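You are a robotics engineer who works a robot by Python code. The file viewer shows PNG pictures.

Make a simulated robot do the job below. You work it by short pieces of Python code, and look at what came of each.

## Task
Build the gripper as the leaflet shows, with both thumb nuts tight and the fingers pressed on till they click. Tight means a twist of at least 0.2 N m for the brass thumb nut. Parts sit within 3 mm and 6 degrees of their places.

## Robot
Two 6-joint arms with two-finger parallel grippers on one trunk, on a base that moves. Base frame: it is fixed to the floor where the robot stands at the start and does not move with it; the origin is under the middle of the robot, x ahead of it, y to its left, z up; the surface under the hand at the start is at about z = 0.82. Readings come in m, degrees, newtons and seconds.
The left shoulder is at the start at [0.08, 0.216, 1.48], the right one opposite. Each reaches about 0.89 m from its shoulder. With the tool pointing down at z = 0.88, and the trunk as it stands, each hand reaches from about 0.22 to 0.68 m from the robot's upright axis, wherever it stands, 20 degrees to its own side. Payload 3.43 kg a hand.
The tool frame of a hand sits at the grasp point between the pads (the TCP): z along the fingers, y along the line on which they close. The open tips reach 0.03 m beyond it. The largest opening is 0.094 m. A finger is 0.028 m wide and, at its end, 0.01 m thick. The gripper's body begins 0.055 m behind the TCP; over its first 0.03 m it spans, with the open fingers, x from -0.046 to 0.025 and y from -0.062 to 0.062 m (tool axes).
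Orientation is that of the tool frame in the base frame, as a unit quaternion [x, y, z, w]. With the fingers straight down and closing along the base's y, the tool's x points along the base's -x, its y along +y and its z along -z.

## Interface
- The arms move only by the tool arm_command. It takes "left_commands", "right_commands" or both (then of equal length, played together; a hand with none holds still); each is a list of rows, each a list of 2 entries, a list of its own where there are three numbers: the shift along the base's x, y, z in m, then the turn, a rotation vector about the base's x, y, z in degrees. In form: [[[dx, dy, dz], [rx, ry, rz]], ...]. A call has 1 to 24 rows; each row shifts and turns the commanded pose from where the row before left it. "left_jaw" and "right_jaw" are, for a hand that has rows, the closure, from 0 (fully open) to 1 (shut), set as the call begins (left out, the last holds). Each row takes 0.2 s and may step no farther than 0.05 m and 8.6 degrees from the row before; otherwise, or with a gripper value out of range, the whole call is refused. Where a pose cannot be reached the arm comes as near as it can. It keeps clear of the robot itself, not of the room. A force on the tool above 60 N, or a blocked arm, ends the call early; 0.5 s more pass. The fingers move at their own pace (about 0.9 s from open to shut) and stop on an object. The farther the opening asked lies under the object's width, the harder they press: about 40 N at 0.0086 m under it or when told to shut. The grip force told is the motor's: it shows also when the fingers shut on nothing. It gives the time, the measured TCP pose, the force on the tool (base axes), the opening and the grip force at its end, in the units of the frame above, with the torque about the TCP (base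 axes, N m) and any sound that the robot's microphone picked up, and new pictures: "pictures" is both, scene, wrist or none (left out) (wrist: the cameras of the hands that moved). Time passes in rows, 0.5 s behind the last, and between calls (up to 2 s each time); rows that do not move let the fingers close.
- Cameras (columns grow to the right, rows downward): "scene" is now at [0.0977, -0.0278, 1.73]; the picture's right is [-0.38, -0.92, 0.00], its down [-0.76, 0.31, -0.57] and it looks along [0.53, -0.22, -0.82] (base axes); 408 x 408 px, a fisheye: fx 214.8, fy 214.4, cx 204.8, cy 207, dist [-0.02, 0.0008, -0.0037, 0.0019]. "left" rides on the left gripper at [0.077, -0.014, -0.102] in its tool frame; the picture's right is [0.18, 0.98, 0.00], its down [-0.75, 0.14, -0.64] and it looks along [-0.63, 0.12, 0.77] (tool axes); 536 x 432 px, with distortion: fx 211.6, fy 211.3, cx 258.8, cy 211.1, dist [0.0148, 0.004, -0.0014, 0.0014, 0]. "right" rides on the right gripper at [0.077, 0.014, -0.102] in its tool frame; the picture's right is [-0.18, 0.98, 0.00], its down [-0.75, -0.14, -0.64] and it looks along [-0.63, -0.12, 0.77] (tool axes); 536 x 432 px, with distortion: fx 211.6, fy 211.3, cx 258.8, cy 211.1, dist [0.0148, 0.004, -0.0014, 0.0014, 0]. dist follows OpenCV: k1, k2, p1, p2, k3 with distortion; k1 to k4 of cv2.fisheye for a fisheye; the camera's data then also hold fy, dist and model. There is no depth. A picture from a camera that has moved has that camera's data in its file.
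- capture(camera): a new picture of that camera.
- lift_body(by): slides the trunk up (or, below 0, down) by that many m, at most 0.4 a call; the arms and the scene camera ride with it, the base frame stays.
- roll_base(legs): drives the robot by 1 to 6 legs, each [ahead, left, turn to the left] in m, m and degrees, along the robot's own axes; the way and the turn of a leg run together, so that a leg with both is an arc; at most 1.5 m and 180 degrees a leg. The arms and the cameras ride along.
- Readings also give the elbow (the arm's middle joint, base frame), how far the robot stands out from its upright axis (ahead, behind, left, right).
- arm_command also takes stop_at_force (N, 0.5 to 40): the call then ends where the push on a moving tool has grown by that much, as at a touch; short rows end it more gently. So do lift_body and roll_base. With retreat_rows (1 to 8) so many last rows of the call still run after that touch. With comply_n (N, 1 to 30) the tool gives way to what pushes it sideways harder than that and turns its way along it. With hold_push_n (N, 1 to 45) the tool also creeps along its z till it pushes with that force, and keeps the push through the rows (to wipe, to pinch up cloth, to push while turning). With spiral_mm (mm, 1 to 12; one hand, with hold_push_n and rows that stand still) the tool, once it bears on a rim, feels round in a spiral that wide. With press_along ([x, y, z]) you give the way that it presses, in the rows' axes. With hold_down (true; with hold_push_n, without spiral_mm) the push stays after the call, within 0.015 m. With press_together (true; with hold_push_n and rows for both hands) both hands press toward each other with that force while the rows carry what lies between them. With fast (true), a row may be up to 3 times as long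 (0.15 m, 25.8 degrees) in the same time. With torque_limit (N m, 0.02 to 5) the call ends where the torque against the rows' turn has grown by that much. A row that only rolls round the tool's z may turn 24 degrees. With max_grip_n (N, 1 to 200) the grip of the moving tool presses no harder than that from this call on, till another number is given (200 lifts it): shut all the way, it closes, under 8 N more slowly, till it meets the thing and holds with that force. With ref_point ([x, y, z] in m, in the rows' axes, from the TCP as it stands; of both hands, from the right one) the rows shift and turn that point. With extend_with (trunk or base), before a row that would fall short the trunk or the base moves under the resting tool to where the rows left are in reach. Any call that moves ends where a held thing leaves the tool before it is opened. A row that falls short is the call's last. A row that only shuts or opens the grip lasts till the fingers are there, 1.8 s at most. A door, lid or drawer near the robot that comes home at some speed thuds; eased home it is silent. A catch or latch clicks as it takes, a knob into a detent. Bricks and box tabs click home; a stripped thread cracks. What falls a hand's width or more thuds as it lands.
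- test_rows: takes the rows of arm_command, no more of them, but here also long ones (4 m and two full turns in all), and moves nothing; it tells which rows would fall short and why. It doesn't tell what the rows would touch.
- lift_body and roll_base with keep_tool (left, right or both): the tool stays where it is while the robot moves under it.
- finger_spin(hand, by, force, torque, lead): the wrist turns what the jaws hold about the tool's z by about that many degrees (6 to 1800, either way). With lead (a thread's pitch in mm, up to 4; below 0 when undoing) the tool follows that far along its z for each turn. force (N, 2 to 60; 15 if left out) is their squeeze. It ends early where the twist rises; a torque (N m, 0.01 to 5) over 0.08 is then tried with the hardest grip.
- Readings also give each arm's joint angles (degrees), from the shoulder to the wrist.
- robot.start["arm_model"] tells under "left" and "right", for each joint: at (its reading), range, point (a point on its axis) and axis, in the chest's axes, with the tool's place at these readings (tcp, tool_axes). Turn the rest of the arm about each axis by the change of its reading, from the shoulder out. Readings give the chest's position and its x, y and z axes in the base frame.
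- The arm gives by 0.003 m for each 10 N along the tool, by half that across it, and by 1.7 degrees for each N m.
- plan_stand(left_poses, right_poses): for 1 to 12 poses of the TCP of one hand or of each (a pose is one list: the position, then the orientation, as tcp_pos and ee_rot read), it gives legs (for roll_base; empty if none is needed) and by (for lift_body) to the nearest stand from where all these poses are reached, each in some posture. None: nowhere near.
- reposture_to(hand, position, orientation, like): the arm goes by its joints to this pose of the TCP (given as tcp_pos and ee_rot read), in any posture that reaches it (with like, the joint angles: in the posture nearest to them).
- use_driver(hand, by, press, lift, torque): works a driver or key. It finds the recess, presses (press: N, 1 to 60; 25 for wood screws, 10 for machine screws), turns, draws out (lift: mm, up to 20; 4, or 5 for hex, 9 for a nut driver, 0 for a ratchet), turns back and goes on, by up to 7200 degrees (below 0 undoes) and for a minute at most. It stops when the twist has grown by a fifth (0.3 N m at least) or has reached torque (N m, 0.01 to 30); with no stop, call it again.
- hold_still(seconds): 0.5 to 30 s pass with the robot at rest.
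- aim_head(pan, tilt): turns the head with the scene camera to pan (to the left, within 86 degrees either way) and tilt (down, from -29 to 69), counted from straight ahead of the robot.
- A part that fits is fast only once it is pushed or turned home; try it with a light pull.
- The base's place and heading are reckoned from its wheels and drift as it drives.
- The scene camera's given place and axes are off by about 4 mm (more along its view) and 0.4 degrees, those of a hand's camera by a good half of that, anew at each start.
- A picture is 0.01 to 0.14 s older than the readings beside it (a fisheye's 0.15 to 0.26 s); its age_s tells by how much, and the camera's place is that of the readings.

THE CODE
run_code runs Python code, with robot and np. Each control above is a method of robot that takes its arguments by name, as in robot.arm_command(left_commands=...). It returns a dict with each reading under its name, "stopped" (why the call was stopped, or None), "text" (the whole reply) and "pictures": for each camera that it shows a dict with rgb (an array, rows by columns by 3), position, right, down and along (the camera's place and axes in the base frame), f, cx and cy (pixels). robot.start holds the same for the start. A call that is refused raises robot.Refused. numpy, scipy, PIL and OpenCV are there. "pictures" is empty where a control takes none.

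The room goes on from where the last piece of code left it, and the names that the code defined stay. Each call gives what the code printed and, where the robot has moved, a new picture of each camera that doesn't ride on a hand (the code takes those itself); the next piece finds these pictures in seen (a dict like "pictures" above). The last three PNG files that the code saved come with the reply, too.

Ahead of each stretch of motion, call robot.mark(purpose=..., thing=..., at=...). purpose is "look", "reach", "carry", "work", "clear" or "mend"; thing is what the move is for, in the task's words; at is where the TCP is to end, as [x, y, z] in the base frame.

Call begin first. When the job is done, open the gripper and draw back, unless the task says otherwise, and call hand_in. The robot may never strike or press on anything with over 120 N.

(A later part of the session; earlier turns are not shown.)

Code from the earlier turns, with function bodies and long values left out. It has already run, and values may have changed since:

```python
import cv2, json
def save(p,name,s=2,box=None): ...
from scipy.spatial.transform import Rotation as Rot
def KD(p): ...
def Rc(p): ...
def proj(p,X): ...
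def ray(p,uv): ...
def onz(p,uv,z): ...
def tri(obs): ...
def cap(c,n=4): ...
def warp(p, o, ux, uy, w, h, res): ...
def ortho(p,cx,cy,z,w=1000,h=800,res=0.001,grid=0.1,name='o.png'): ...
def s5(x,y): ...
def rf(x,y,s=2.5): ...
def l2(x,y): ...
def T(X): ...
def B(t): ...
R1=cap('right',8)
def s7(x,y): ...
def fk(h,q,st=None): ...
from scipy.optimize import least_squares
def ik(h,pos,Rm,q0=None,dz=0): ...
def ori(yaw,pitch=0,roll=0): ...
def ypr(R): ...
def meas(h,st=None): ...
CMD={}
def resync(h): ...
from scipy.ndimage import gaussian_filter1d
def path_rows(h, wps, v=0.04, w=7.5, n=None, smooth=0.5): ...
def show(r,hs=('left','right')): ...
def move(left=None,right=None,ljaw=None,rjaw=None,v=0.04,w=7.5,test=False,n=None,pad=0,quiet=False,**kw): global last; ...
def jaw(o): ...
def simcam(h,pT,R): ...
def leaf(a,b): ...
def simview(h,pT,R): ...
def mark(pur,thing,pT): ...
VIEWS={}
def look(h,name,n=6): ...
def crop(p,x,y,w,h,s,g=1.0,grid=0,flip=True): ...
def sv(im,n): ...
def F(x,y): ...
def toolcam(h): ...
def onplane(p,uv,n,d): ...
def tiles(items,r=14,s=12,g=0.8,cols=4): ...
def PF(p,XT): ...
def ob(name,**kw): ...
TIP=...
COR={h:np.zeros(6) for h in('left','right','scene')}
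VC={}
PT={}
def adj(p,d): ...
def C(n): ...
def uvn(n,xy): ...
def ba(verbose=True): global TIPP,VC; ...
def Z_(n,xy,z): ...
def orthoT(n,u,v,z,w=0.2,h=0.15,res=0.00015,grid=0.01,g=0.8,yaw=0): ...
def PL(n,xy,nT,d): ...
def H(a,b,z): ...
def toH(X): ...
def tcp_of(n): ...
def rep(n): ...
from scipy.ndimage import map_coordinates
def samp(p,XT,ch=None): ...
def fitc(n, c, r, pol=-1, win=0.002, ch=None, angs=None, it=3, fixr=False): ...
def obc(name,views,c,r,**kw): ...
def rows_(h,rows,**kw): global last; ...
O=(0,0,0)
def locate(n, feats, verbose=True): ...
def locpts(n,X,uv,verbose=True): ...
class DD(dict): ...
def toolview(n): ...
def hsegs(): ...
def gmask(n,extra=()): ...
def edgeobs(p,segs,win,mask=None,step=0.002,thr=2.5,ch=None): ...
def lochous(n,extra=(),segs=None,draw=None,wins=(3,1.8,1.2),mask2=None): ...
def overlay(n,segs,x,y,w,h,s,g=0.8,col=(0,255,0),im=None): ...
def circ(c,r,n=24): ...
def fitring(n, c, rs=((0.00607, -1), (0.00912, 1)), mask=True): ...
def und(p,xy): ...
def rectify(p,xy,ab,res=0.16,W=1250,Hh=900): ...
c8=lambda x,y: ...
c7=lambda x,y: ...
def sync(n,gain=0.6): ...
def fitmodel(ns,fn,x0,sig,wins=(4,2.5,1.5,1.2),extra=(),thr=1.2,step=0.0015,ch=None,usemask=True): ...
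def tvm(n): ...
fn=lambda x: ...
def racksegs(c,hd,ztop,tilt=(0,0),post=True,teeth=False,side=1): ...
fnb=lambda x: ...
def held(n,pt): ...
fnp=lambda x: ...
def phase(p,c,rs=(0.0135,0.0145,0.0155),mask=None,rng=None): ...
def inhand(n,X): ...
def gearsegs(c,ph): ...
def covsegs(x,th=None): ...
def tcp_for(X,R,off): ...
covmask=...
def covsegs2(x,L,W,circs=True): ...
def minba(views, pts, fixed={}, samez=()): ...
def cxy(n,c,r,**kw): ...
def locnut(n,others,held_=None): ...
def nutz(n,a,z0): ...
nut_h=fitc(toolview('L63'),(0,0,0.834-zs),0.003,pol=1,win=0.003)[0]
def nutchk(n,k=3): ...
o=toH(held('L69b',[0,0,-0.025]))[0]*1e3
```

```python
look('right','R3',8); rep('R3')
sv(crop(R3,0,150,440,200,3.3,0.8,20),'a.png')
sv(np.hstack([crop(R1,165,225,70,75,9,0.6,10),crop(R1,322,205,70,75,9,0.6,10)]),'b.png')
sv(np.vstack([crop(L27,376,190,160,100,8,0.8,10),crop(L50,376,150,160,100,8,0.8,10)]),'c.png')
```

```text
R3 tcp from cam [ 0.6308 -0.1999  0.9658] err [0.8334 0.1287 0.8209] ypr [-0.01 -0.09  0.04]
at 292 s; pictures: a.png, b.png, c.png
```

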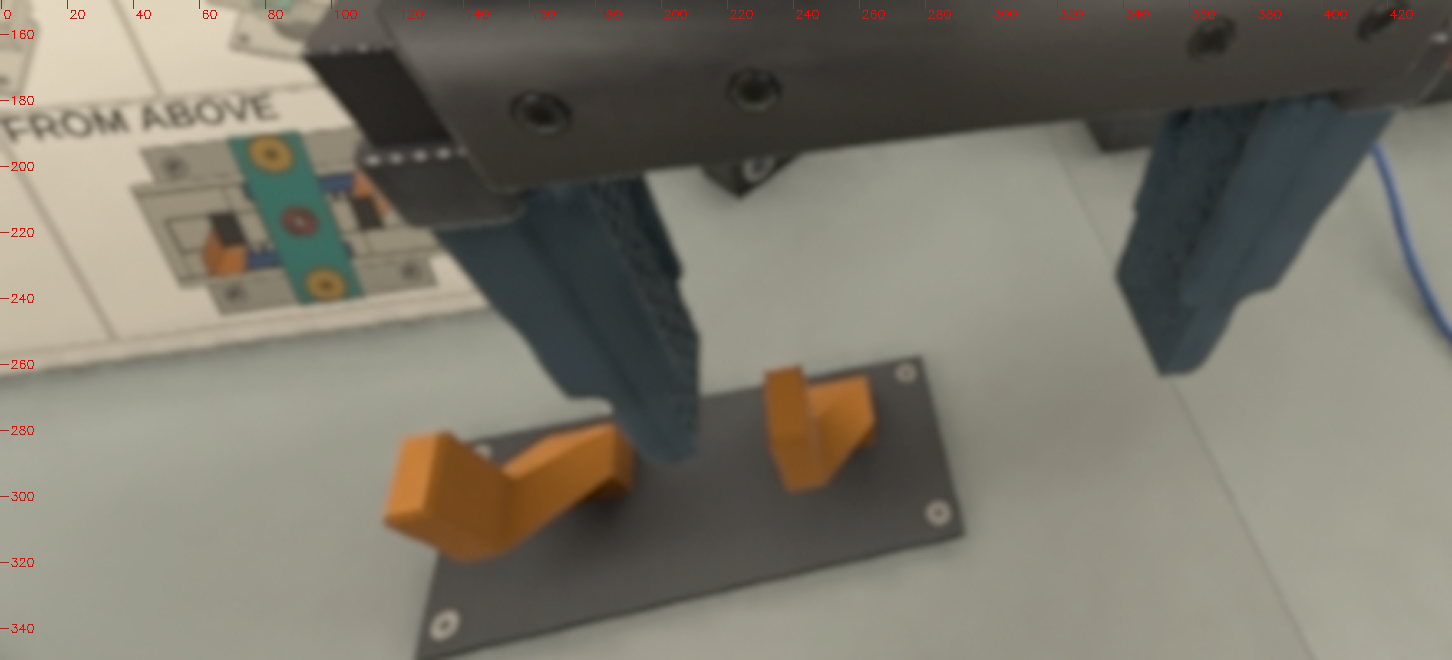

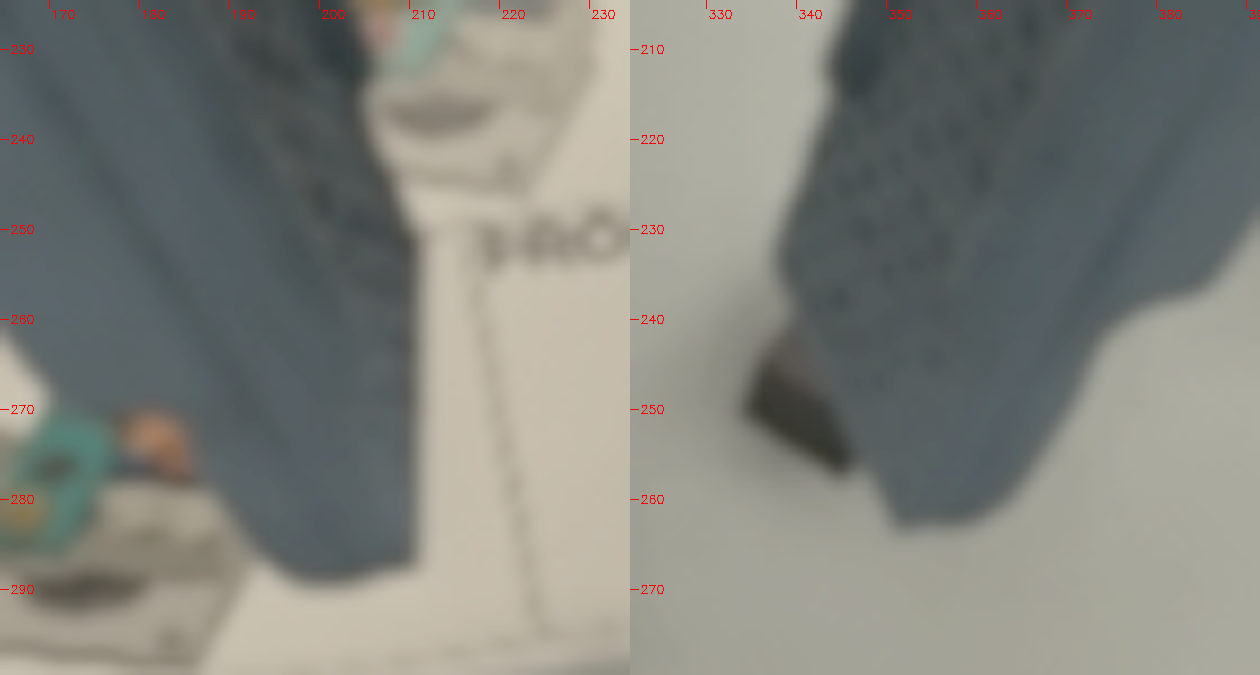

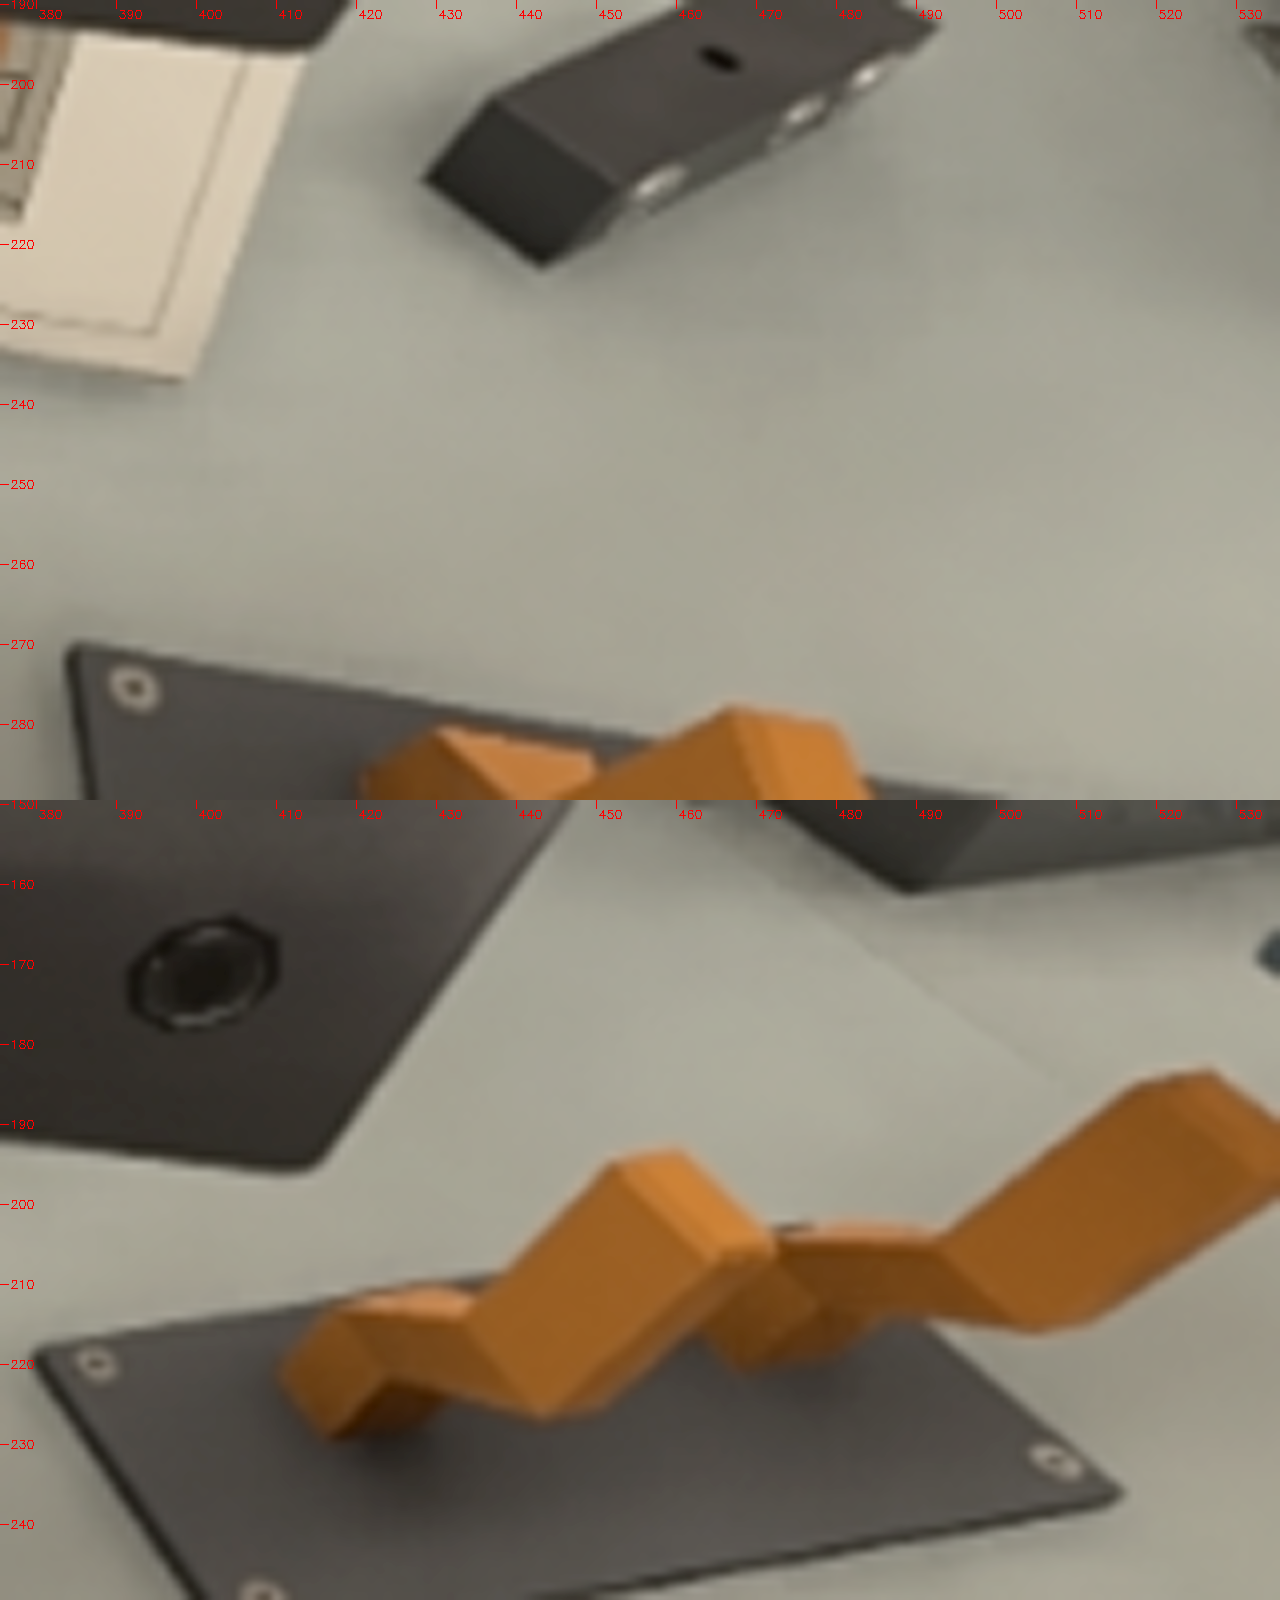

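```python
# holder screws from the well located left views
for k,g,vs in(('fNL',(0.627,-0.053,0.8275),['L3','L27','L50','L58','L19']),('fFL',(0.681,-0.0515,0.8275),['L27','L50','L19','L58']),('fNR',(0.631,-0.207,0.8275),['L3','L50'])):
    cs=[]
    for n in vs:
        q=PF(C(n),g)[0]
        if 8<q[0]<528 and q[1]<424: c,rr,e=fitc(n,g,0.0036,win=0.003); cs.append(c); print(k,n,c,round(rr*2e3,1))
    PT[k]=np.median(cs,0)
PT['fFR']=PT['fNR']+PT['fFL']-PT['fNL']
TIP['right']=[(0.094,1,1,(211.0,287.6)),(0.094,-1,1,(211.5,251)),(0.094,1,-1,(351.2,263.8)),(0.094,-1,-1,(337.5,233))]
robs={}
for n in('R1','R2','R3'):
    for k in('fNL','fNR','fFR')+(('fFL','scrFR') if n=='R1' else ()):
        robs[n,k]=F(*cxy(n,PT[k],0.0038,win=0.003))
def rcal(extra={}):
    vs=sorted({n for n,k in robs})
    def f(x):
        res=[x[:6]/np.repeat((3,0.3),3)]
        for i,n in enumerate(vs):
            d=x[6+6*i:12+6*i]; res.append(d/np.repeat((1.2,0.08),3)); p=adj(VIEWS[n],x[:6]+d)
            res+=[(proj(p,B(PT[k]))[0]-uv)/0.3 for (m,k),uv in robs.items() if m==n]
        res.append((proj(adj(toolcam('right'),x[:6]),[[sx*13.63e-3,sy*(o/2+0.3e-3),28.35e-3] for o,sx,sy,_ in TIP['right']])-np.array([F(*t[3]) for t in TIP['right']])).ravel()/0.4)
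        return np.concatenate(res)
    s=least_squares(f,np.r_[COR['right'],np.zeros(6*len(vs))]); COR['right']=s.x[:6]
    for i,n in enumerate(vs): VC[n]=s.x[6+6*i:12+6*i]; print(n,VC[n])
    print(COR['right'],np.round(s.fun[6:],1))
rcal()
sv(np.hstack([crop(L27,400,265,110,70,7,0.8,10),crop(L58,0,200,90,70,7,0.8,10)]),'c.png')
```

```text
fNL L3 [ 0.6271 -0.053   0.8275] 7.4
fNL L27 [ 0.6275 -0.0529  0.8275] 7.1
fNL L50 [ 0.6273 -0.0532  0.8275] 7.3
fNL L58 [ 0.6275 -0.0522  0.8275] 7.3
fNL L19 [ 0.6273 -0.053   0.8275] 7.0
fFL L27 [ 0.6812 -0.0514  0.8275] 7.1
fFL L50 [ 0.6811 -0.0516  0.8275] 7.3
fFL L19 [ 0.6809 -0.0515  0.8275] 7.3
fFL L58 [ 0.6813 -0.0508  0.8275] 7.3
fNR L3 [ 0.6313 -0.2071  0.8275] 7.5
fNR L50 [ 0.6313 -0.2075  0.8275] 7.2
R1 [ 0.2689  0.8565 -0.6209 -0.0195 -0.0649  0.0493]
R2 [ 0.2774  0.6815 -3.0026  0.0185  0.024   0.0185]
R3 [-0.7452 -0.366  -1.5511  0.0178 -0.0051 -0.0028]
[ 3.9763  2.6551  2.0368  0.1083 -0.1227 -0.2283] [ 0.2  0.7 -0.5 -0.2 -0.8  0.6  0.7  0.1 -0.2 -0.5 -1.   0.3  0.4  0.2 -0.   0.2  0.2  0.6 -2.5  0.2  0.3  0.2  1.3  0.  -1.  -0.4 -0.5  0.7 -0.6 -0.3 -1.3
  0.2 -0.1 -0.   0.3 -0.1 -0.3 -0.3 -0.2  0.3 -1.  -0.6 -1.  -1.2  0.4  0.4  2.1  1.4]
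at 292 s; pictures: c.png
```

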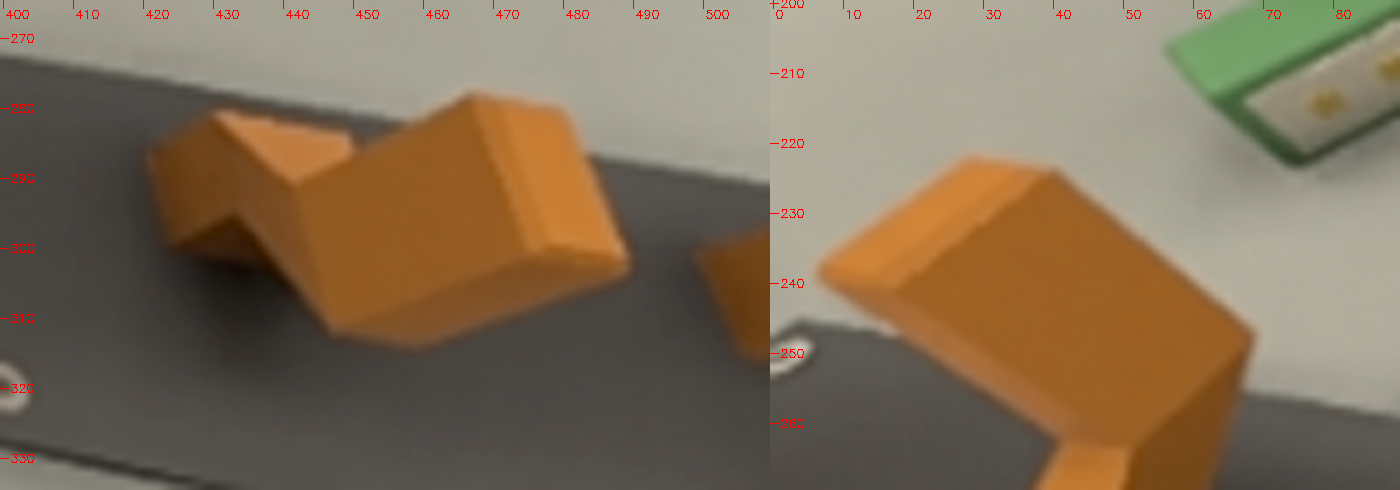

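```python
FO={('sb',1,1):dict(L27=(420.2,286.5),L50=(410.2,220.8),L3=(409.3,243.5)),
('sb',-1,1):dict(L27=(423.7,300),L50=(416.5,229.7),L3=(415,253.3)),
('st',1,1):dict(L27=(430,280.3),L50=(416.7,213),L3=(416,235.7)),
('st',-1,1):dict(L27=(433.5,295.2),L50=(423.8,221.6),L3=(422.3,246.5)),
('st',1,-1):dict(L27=(449.3,283.5),L50=(430.5,210.5),L3=(430.3,234.5),R3=(185.5,277.5)),
('bb',1,1):dict(L27=(442,290.5),L50=(433.7,214.8),L3=(431,240.7),L58=(50.5,263.5)),
('bb',-1,1):dict(L27=(447,312),L50=(443,227),L3=(439.5,255.3),L58=(69,247)),
('bb',-1,-1):dict(L27=(459,314.3),L50=(450.7,225.5),L3=(448.3,254.3)),
('bt',-1,1):dict(L27=(474,300.5),L50=(464,207),L3=(460,240),L58=(40.3,224),R3=(115.5,308))}
for k,o in FO.items():
    X,e=tri([(C(n),F(*xy)) for n,xy in o.items()]); print(k,toH(T(X))[0]*1e3,np.abs(e).max())
def fcorner(d,lev,sa,sb):
    ha,hb,hs,oa,ob_,ba,bb,zb,zt=d
    return {'sb':(sa*ha,sb*hb,0),'st':(sa*ha,sb*hb,hs),'bb':(-oa+sa*ba,ob_+sb*bb,zb),'bt':(-oa+sa*ba,ob_+sb*bb,zt),'tp':(-oa+sa*(ba-1),ob_+sb*(bb-1),zt+2)}[lev]
def fpt(x,loc):
    R=Rot.from_euler('ZYX',[x[3],x[4] if len(x)>4 else 0,x[5] if len(x)>5 else 0],degrees=True).as_matrix(); return np.array(x[:3])+R@np.array(loc)*1e-3
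s=least_squares(lambda x:np.concatenate([PF(C(n),fpt(x[:4],fcorner(x[4:],*k)))[0]-xy for k,o in FO.items() for n,xy in o.items()]+[[(x[3]-1.5)/0.5]]),[0.661,-0.094,0.827,1.5,8,10,18,24,12,10,5,45,78],x_scale=[.001]*3+[1]*10)
xf1=s.x[:4]; FD=s.x[4:]; print(xf1,FD,np.abs(s.fun).max())
def fsegs(x,d=None,cam=None):
    d=FD if d is None else d; S=[]; cs=[(1,1),(-1,1),(-1,-1),(1,-1)]; lv=['sb','st','bb','bt','tp']
    P_={(l,c):fpt(x,fcorner(d,l,*c)) for l in lv for c in cs}
    faces=[[(lv[j],cs[i]),(lv[j],cs[(i+1)%4]),(lv[j+1],cs[(i+1)%4]),(lv[j+1],cs[i])] for j in range(4) for i in range(4)]+[[('tp',c) for c in cs]]
    E=set()
    for fc in faces:
        a,b,c=[P_[k] for k in fc[:3]]
        if cam is None or np.cross(b-a,c-b)@(cam-a)>0:
            for i in range(4): E.add(tuple(sorted((fc[i],fc[(i+1)%4]))))
    return [(P_[a],P_[b]) for a,b in sorted(E)]
xf2=xf1+[0.0022,-0.084,0,0]
cam=lambda n:T(C(n)['position'])
sv(overlay('R3',fsegs(xf1,cam=cam('R3'))+fsegs(xf2,cam=cam('R3')),105,250,170,80,8.5),'a.png')
sv(np.vstack([overlay('L27',fsegs(xf1,cam=cam('L27')),400,265,136,60,10),overlay('L50',fsegs(xf1,cam=cam('L50'))+fsegs(xf2,cam=cam('L50')),400,175,136,60,10)]),'b.png')
```

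```text
('sb', 1, 1) [  85.9112 -221.8707  831.6091] 0.2
('sb', -1, 1) [  70.895  -223.8498  828.4978] 0.2
('st', 1, 1) [  88.997  -226.7198  845.3337] 0.3
('st', -1, 1) [  70.3529 -224.3749  847.1975] 0.2
('st', 1, -1) [  87.6368 -245.6182  848.1694] 0.6
('bb', 1, 1) [  63.4524 -217.8628  872.0801] 0.9
('bb', -1, 1) [  43.6256 -217.287   870.632 ] 0.3
('bb', -1, -1) [  42.8153 -226.0473  872.6579] 0.4
('bt', -1, 1) [  42.3262 -217.0166  906.4583] 1.0
[ 0.6646 -0.0938  0.8285  1.3149] [ 8.5525 10.7099 19.4702 25.9809 13.0371 10.2761  4.7031 43.505  77.7596] 1.316765492955028
at 292 s; pictures: a.png, b.png
```

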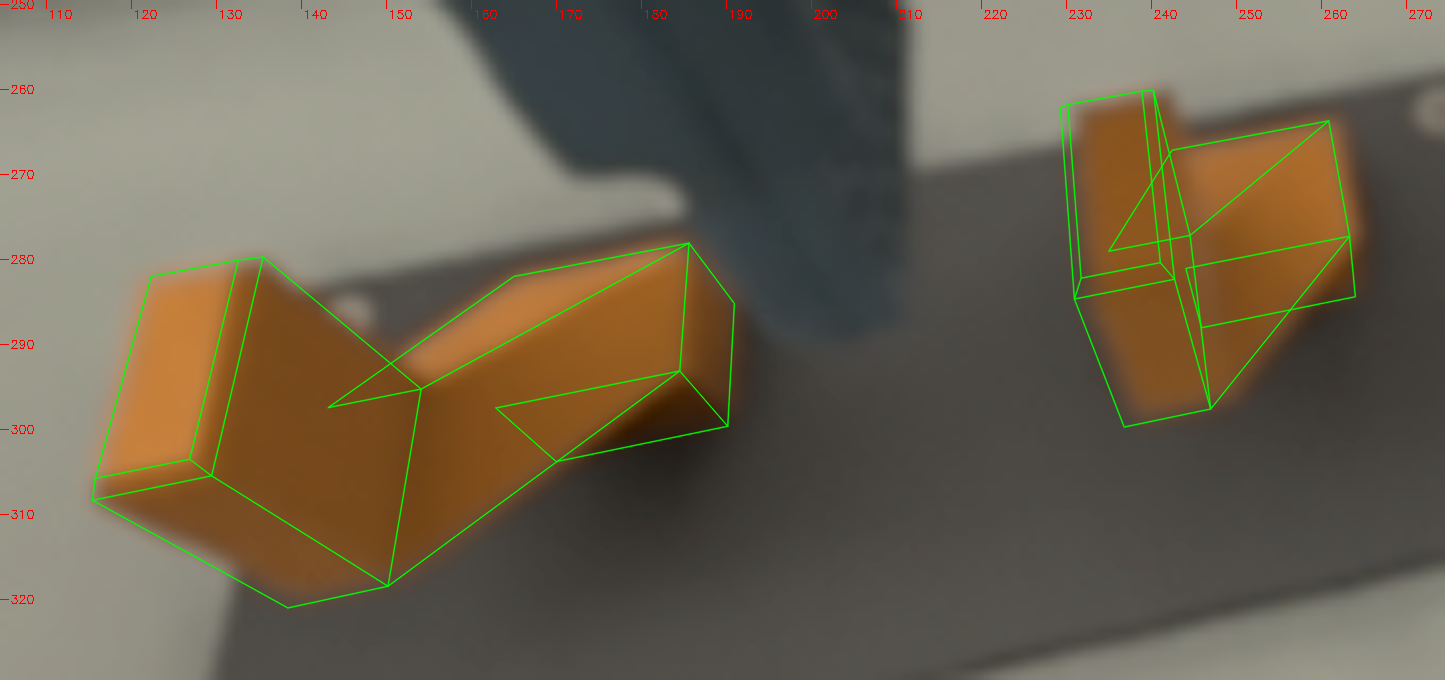

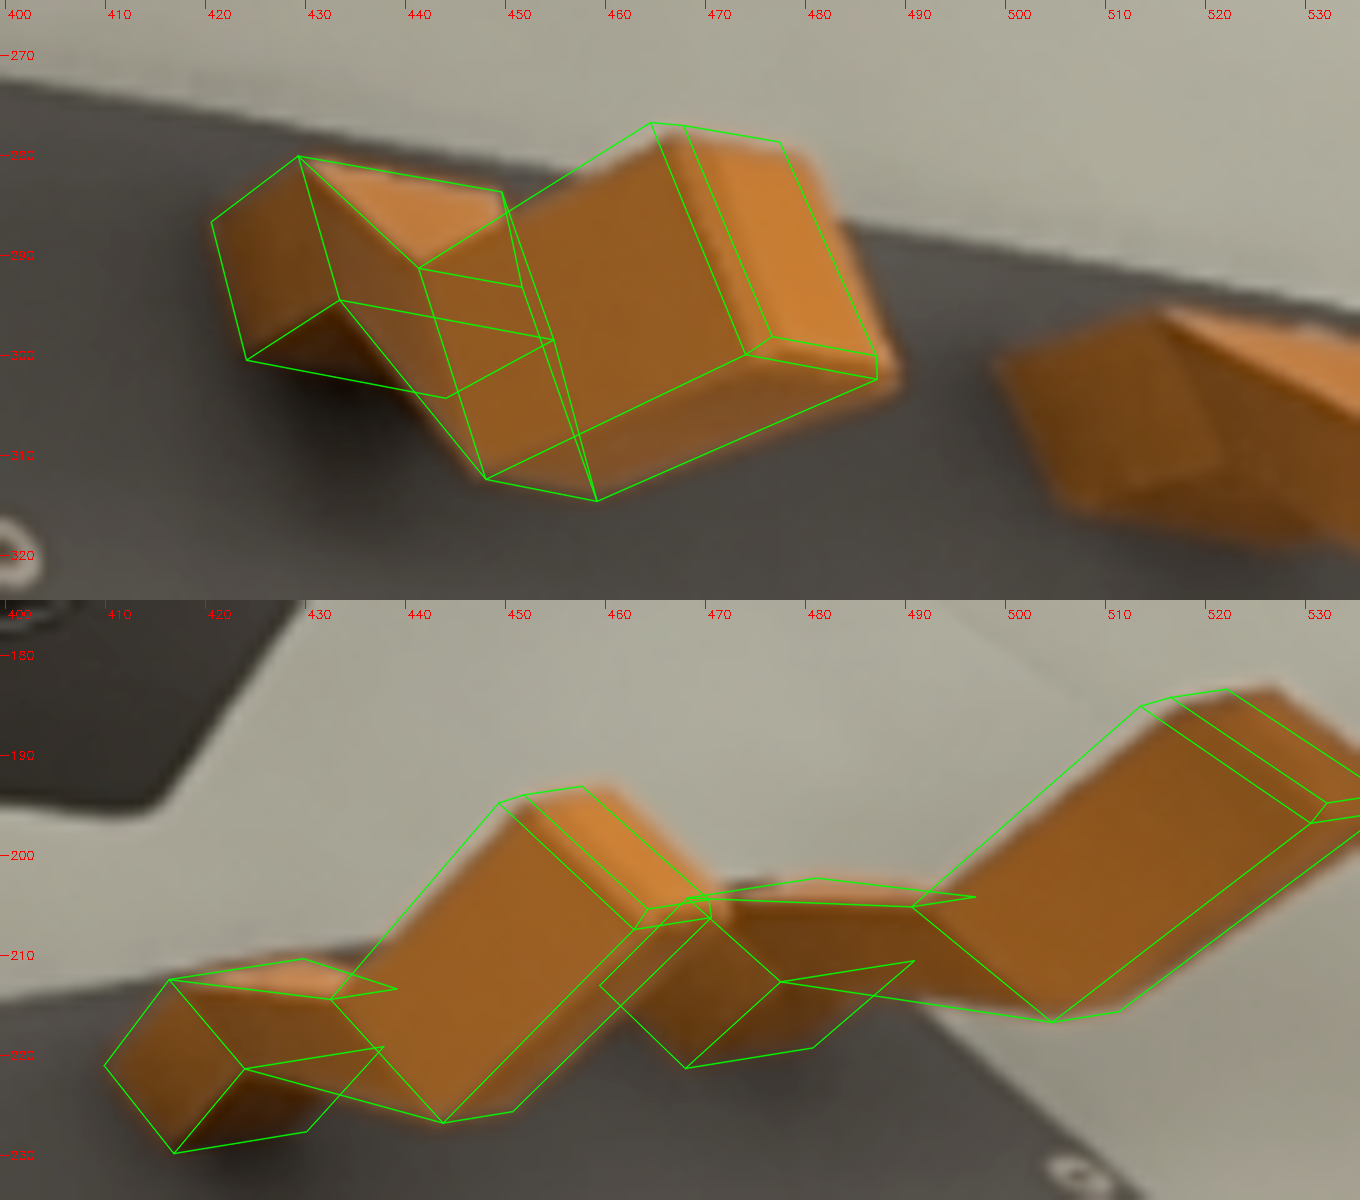

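```python
LV=['sb','st','bb','bt','tp']; CS=[(1,1),(-1,1),(-1,-1),(1,-1)]
def fverts(x,d): 
    R=Rot.from_euler('ZYX',x[3:6],degrees=True).as_matrix(); return np.array(x[:3])+np.array([fcorner(d,l,*c) for l in LV for c in CS])@R.T*1e-3
def silh(p,Vv,groups):
    q=proj(p,B(Vv)).astype(np.float32); hulls=[np.array(g)[cv2.convexHull(q[g],returnPoints=False).ravel()] for g in groups]; out=[]
    for hi,h in enumerate(hulls):
        c=q[h].mean(0)
        for i,j in zip(h,np.roll(h,-1)):
            L=np.linalg.norm(q[j]-q[i])
            if L<3: continue
            nn=np.array([q[j][1]-q[i][1],q[i][0]-q[j][0]])/L; nn*=np.sign(nn@(q[i]-c))
            for t in np.linspace(1.2/L,1-1.2/L,max(1,int(L/1.2))):
                pt=q[i]+t*(q[j]-q[i])
                if all(cv2.pointPolygonTest(q[g],tuple(map(float,pt+1.5*nn)),True)<-1.0 for gi,g in enumerate(hulls) if gi!=hi): out.append((i,j,t,pt,nn))
    return out
def silobs(p,Vv,groups,win,mask,img,thr):
    out=[]; s=np.arange(-win-.5,win+.55,.1)
    for i,j,t,pt,nn in silh(p,Vv,groups):
        x,y=pt
        if not(4<x<531 and 4<y<427) or (mask is not None and mask[int(y),int(x)]): continue
        x0,y0=max(int(x)-12,0),max(int(y)-12,0)
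        I=map_coordinates(img[y0:y0+26,x0:x0+26],[y-y0+s*nn[1],x-x0+s*nn[0]],order=3,mode='nearest'); g=-np.gradient(gaussian_filter1d(I,4))*10; k=g.argmax()
        if g[k]>thr and 4<k<len(s)-5: out.append((i,j,t,pt+s[k]*nn,nn))
    return [np.array(a) for a in zip(*out)] if out else None
FG=[list(range(4*k,4*k+8)) for k in range(4)]
def fitsil(cams,vf,groups,x0,sig,wins=(3,2,1.3),ch=(1,0,-1),thr=6,prior=None):
    x=np.array(x0,float); x0=x.copy() if prior is None else np.array(prior,float); sig=np.array(sig,float)
    cams=[(C(n),gmask(n)) if isinstance(n,str) else n for n in cams]
    for win in wins:
        O_=[(p,silobs(p,vf(x),groups,win,m,p['rgb'].astype(float)@np.array(ch,float),thr)) for p,m in cams]; O_=[o for o in O_ if o[1] is not None]
        def f(x):
            Vv=B(vf(x)); res=[]
            for p,(i,j,t,Q,N) in O_:
                q=proj(p,Vv); res.append(((q[i]+t[:,None]*(q[j]-q[i])-Q)*N).sum(1))
            return np.concatenate(res)
        w=np.ones(len(f(x)))
        for it in range(3):
            so=least_squares(lambda x:np.r_[f(x)*w/0.8,(x-x0)/sig],x,x_scale=sig); x=so.x; e=f(x); w=1/np.sqrt(1+(e/(0.3*win))**2)
    print('sil',x,'n',len(e),'med %.2f'%np.median(np.abs(e)),'\n  sd',np.sqrt(np.diag(np.linalg.inv(so.jac.T@so.jac)))); return x
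G2=FG+[[i+20 for i in g] for g in FG]
x0=np.r_[xf1,0,0,xf2+[0,-0.001,0,0],0,0,8.5,10.5,19.5,25.5,12.5,10,5,43.5,78.5]
xs=fitsil(['L3','L27','L24','L26','L50','L58','L19','R1','R2','R3'],lambda x:np.r_[fverts(x[:6],x[12:]),fverts(x[6:12],x[12:])],G2,x0,[.002,.002,.002,1,2,2]*2+[2]*9,wins=(3,2,1.5,1.3))
FD=xs[12:]; xf1=xs[:6]; xf2=xs[6:12]
sv(overlay('R3',fsegs(xf1,cam=cam('R3'))+fsegs(xf2,cam=cam('R3')),105,250,170,80,8.5),'a.png')
sv(np.vstack([overlay('L27',fsegs(xf1,cam=cam('L27')),400,265,136,60,10),overlay('L50',fsegs(xf1,cam=cam('L50'))+fsegs(xf2,cam=cam('L50')),400,175,136,60,10)]),'b.png')
```

```text
sil [ 0.6657 -0.0939  0.8272  1.6565 -2.862   0.3028  0.6681 -0.1792  0.8273  1.6868 -2.8561  0.1375  8.2305 10.4043 20.3347 24.2761 12.8663  9.8737  5.0629
 45.1585 80.9874] n 2360 med 0.20 
  sd [0.0001 0.0001 0.0002 0.3286 0.171  0.2243 0.0001 0.0002 0.0002 0.3809 0.2016 0.2625 0.0585 0.092  0.2211 0.1955 0.2974 0.0393 0.0595 0.2308 0.2401]
at 292 s; pictures: a.png, b.png
```

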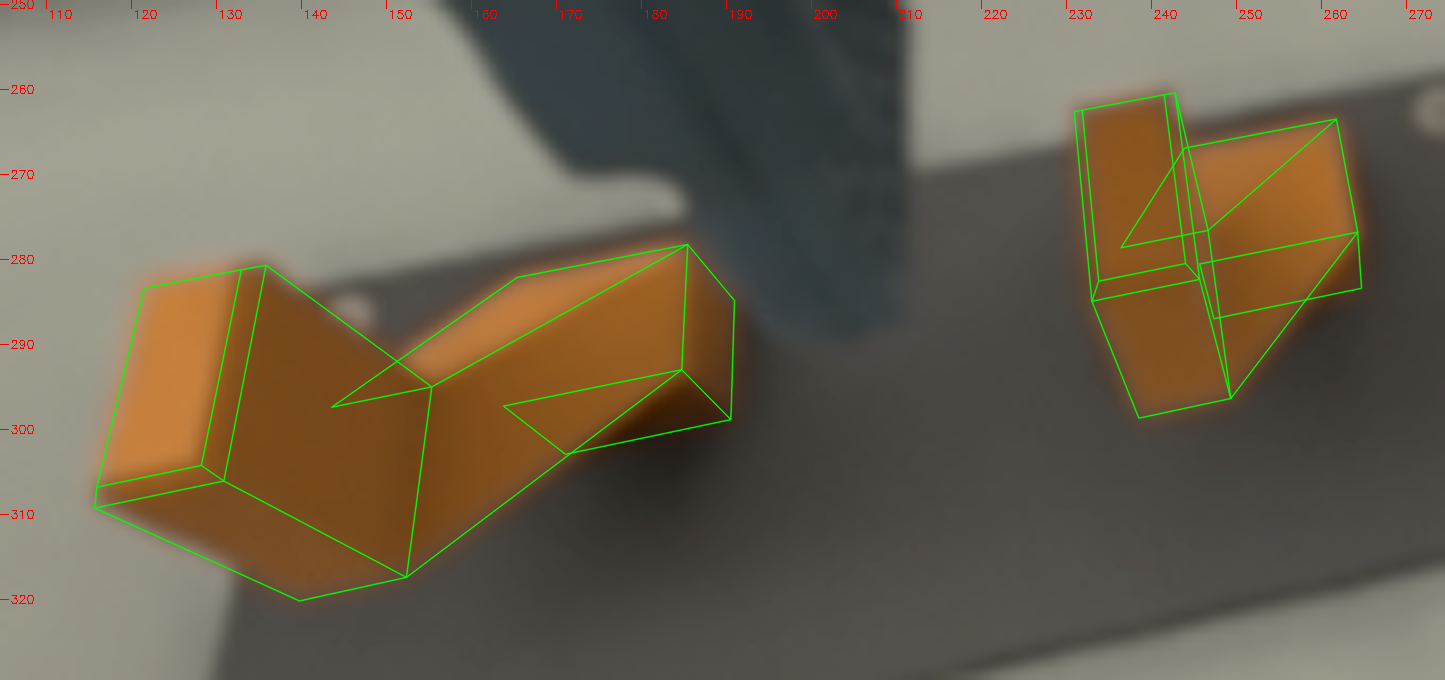

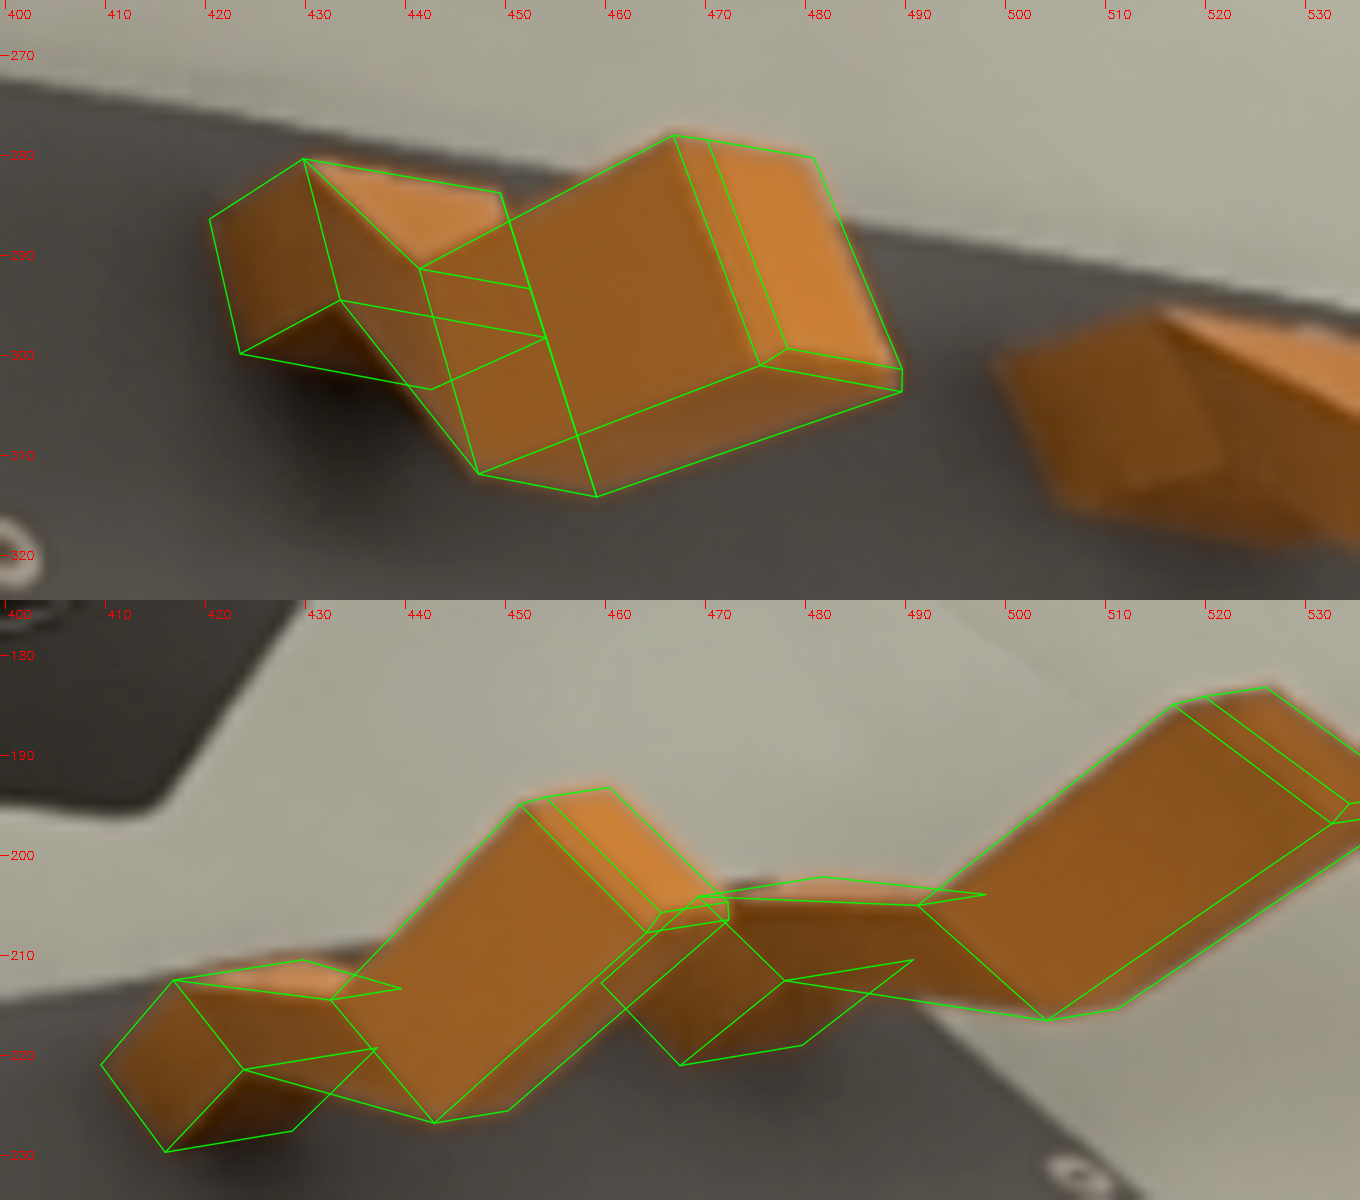

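```python
mark('clear','the second thumb nut',H(-0.048,0,1.039))
sync('L70',0.6); sync('R3',0.6)
r=robot.lift_body(by=0.085); last=r
for h in CMD: CMD[h]=(CMD[h][0]+[0,0,0.085],CMD[h][1])
show(r)
def blade(x,z): return fpt(x,(-FD[3],FD[4],z))
Rp=ori(1.6,2.86)
g2=blade(xf2,88); hv=blade(xf2,121); print(g2,hv)
W=dict(left=[((0.59,0.38,1.0),ori(-30))],right=[(hv+[-0.002,-0.002,0.03],Rp),(hv,Rp)])
r=move(**W,test=True)
if 'every row' in r['text']:
    mark('reach','the first finger',g2)
    r=move(**W,rjaw=jaw(0.026),ljaw=jaw(0.034))
    look('right','R4',6); look('left','L71',6); lochous('L71',mask2=covmask('L71'))
    RF=[('fNL',.0038,-1),('fNR',.0038,-1),('fFR',.0038,-1)]
    sv(overlay('R4',fsegs(xf1,cam=cam('R4'))+fsegs(xf2,cam=cam('R4'))+sum([circ(PT[k],.0036) for k in('fNL','fNR','fFR','fFL')],[]),100,180,280,160,5),'a.png')
    sv(overlay('L71',hsegs(),376,130,160,150,6),'b.png')
```

```text
left T [0.5323 0.1376 1.0382] cmd [0.532  0.1374 1.0389] ypr [-14.41   0.72   0.11] F [-0.3  0.2  0.3] M [-0.   -0.01  0.04] open 0.0393 grip 0.0 q [-45.9, 28.8, 0.0, 75.7, -0.4, -103.9, 29.5]
right T [ 0.6316 -0.1999  1.0501] cmd [ 0.6296 -0.2002  1.0511] ypr [-0.13  0.04 -0.11] F [0.2 0.6 1. ] M [-0.03  0.02 -0.03] open 0.094 grip 0.1 q [32.0, 31.5, 0.0, 73.4, -0.1, -104.8, -30.4]
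t 293.5 stopped None chest z 1.4982 {}
[ 0.6392 -0.1674  0.914 ] [ 0.6375 -0.1675  0.9469]
8 rows; every row is in reach
left T [0.5887 0.3817 1.0011] cmd [0.59 0.38 1.  ] ypr [-29.8    0.2   -0.28] F [-0.9  0.3  0.1] M [0.   0.   0.01] open 0.0345 grip 0.0 q [-17.2, 15.6, 0.0, 89.1, 0.3, -104.4, -14.2]
right T [ 0.641  -0.1662  0.9456] cmd [ 0.6375 -0.1675  0.9469] ypr [ 1.68  2.83 -0.11] F [-1.2 -0.1 -0.5] M [-0.04 -0.03  0.  ] open 0.0265 grip 0.0 q [28.8, 28.3, 0.0, 59.9, 1.2, -85.7, -28.9]
t 296.3 stopped None chest z 1.4982 {"left joints allow a turn about the tool's z of": [150.0, -180.0], "right joints allow a turn about the tool's z of": [200.0, -140.0]}
L71 edges 214 med res 0.10 vc [ 0.02  0.55  0.57 -0.01  0.02 -0.02]
L71 tcp from cam [0.5881 0.3811 0.9993] err [-1.8595  1.1001 -0.6647] ypr [-29.79   0.35  -0.19]
at 296 s; pictures: scene, a.png, b.png
```

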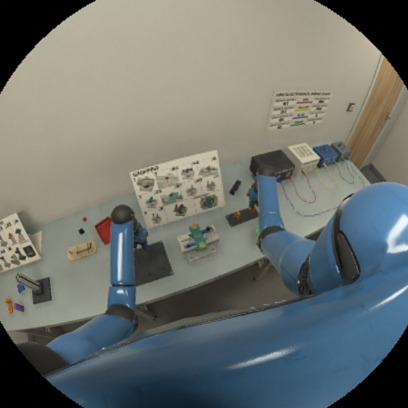

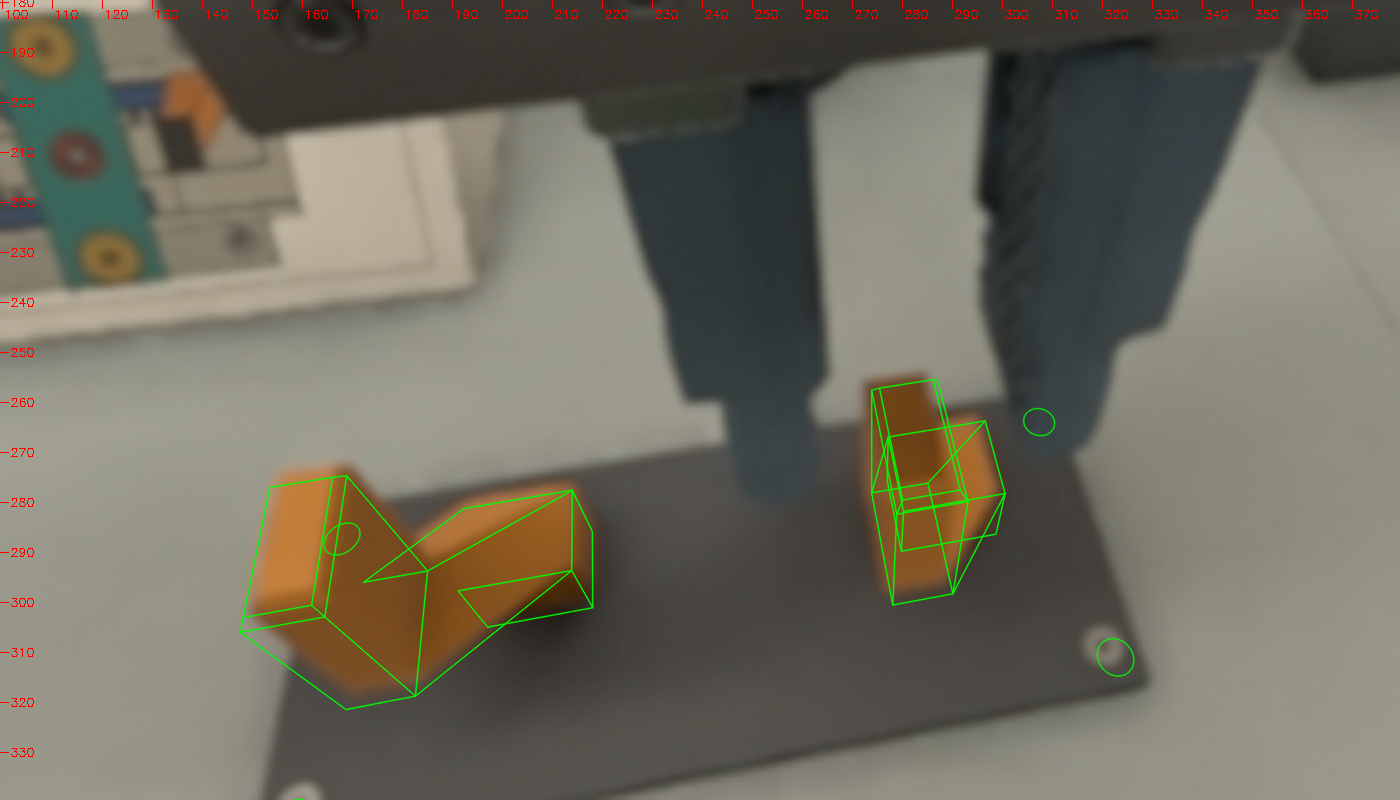

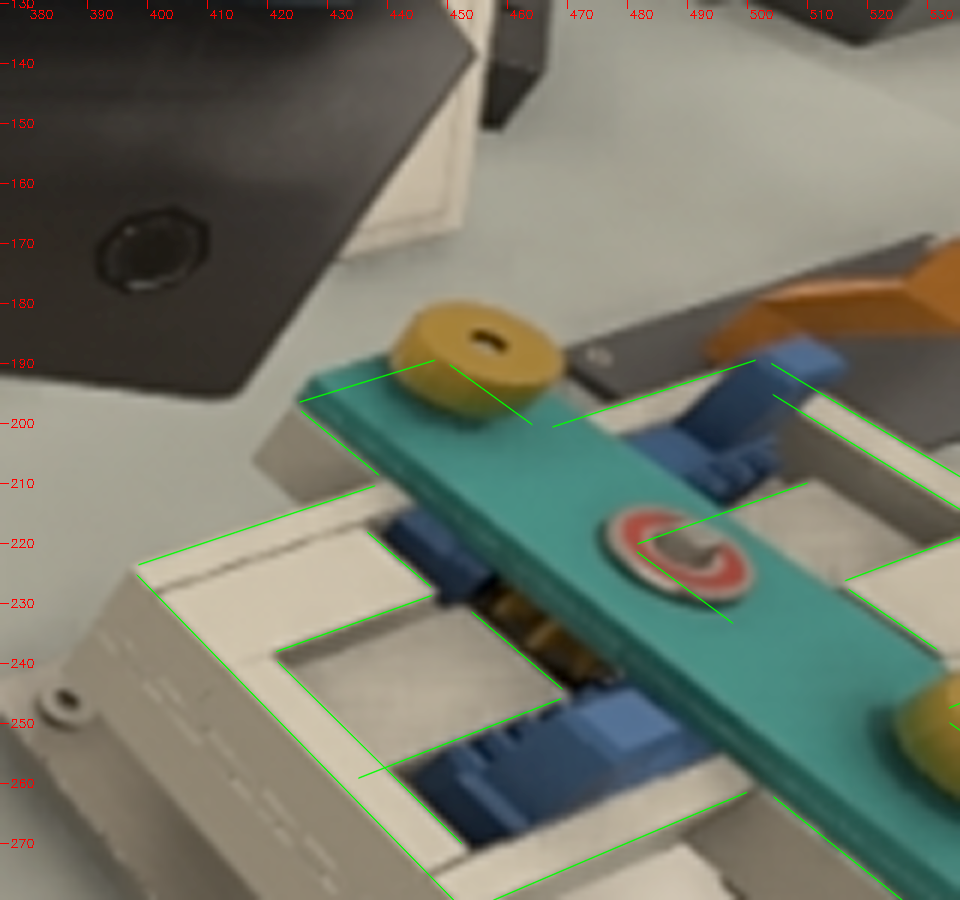

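```python
def locsil(n,xs_,scr=('fNL','fNR'),wins=(4,2.5,1.5)):
    p0=VIEWS[n]; h=p0['hand']; m=gmask(n); img=p0['rgb'].astype(float)@np.array([1.,0,-1]); Vv=np.concatenate([fverts(x,FD) for x in xs_]); G=[[i+20*k for i in g] for k in range(len(xs_)) for g in FG]
    d=VC.get(n,np.zeros(6))
    for win in wins:
        i,j,t,Q,N=silobs(C(n),Vv,G,win,m,img,6); uv=np.array([F(*cxy(n,PT[k],0.0038,win=0.003)) for k in scr]); X=B([PT[k] for k in scr])
        def f(d):
            p=adj(p0,COR[h]+d); q=proj(p,B(Vv)); return np.r_[((q[i]+t[:,None]*(q[j]-q[i])-Q)*N).sum(1)/0.8,(proj(p,X)-uv).ravel()/0.25,d/np.repeat((1.5,0.08),3)]
        s=least_squares(f,d,loss='soft_l1'); d=s.x; VC[n]=d
    print(n,'vc',np.round(d,2),'med %.2f'%np.median(np.abs(s.fun[:len(t)]*0.8)),np.round(s.fun[len(t):-6]*.25,1)); rep(n)
locsil('R4',[xf1,xf2])
sync('R4',0.8)
r=move(right=[(blade(xf2,108),Rp),(g2,Rp)],v=0.012)
look('right','R5',4); locsil('R5',[xf1,xf2]); print(inhand('R5',g2))
sv(overlay('R5',fsegs(xf1,cam=cam('R5'))+fsegs(xf2,cam=cam('R5')),100,180,280,140,5),'a.png')
```

```text
R4 vc [-1.38 -0.25 -4.18 -0.    0.05 -0.07] med 0.19 [ 0.2  0.2 -0.2 -0.3]
R4 tcp from cam [ 0.639  -0.1666  0.9468] err [ 1.4496  0.8882 -0.098 ] ypr [ 1.76  2.79 -0.05]
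right T [ 0.6385 -0.1663  0.913 ] cmd [ 0.6392 -0.1674  0.914 ] ypr [ 1.68  2.79 -0.  ] F [-0.2  0.2  0.2] M [-0.03 -0.01 -0.04] open 0.0265 grip 0.1 q [28.9, 29.6, 0.0, 51.6, 1.3, -78.6, -29.1]
t 297.5 stopped None chest z 1.4982 {"right joints allow a turn about the tool's z of": [200.0, -140.0]}
R5 vc [-1.21 -1.28 -3.69 -0.03  0.02 -0.05] med 0.21 [ 0.1  0.  -0.6 -0.2]
R5 tcp from cam [ 0.6374 -0.1664  0.913 ] err [-1.706   0.9941 -1.0078] ypr [ 1.73  2.85 -0.05]
[ 0.0017 -0.001   0.0009]
at 297 s; pictures: scene, a.png
```

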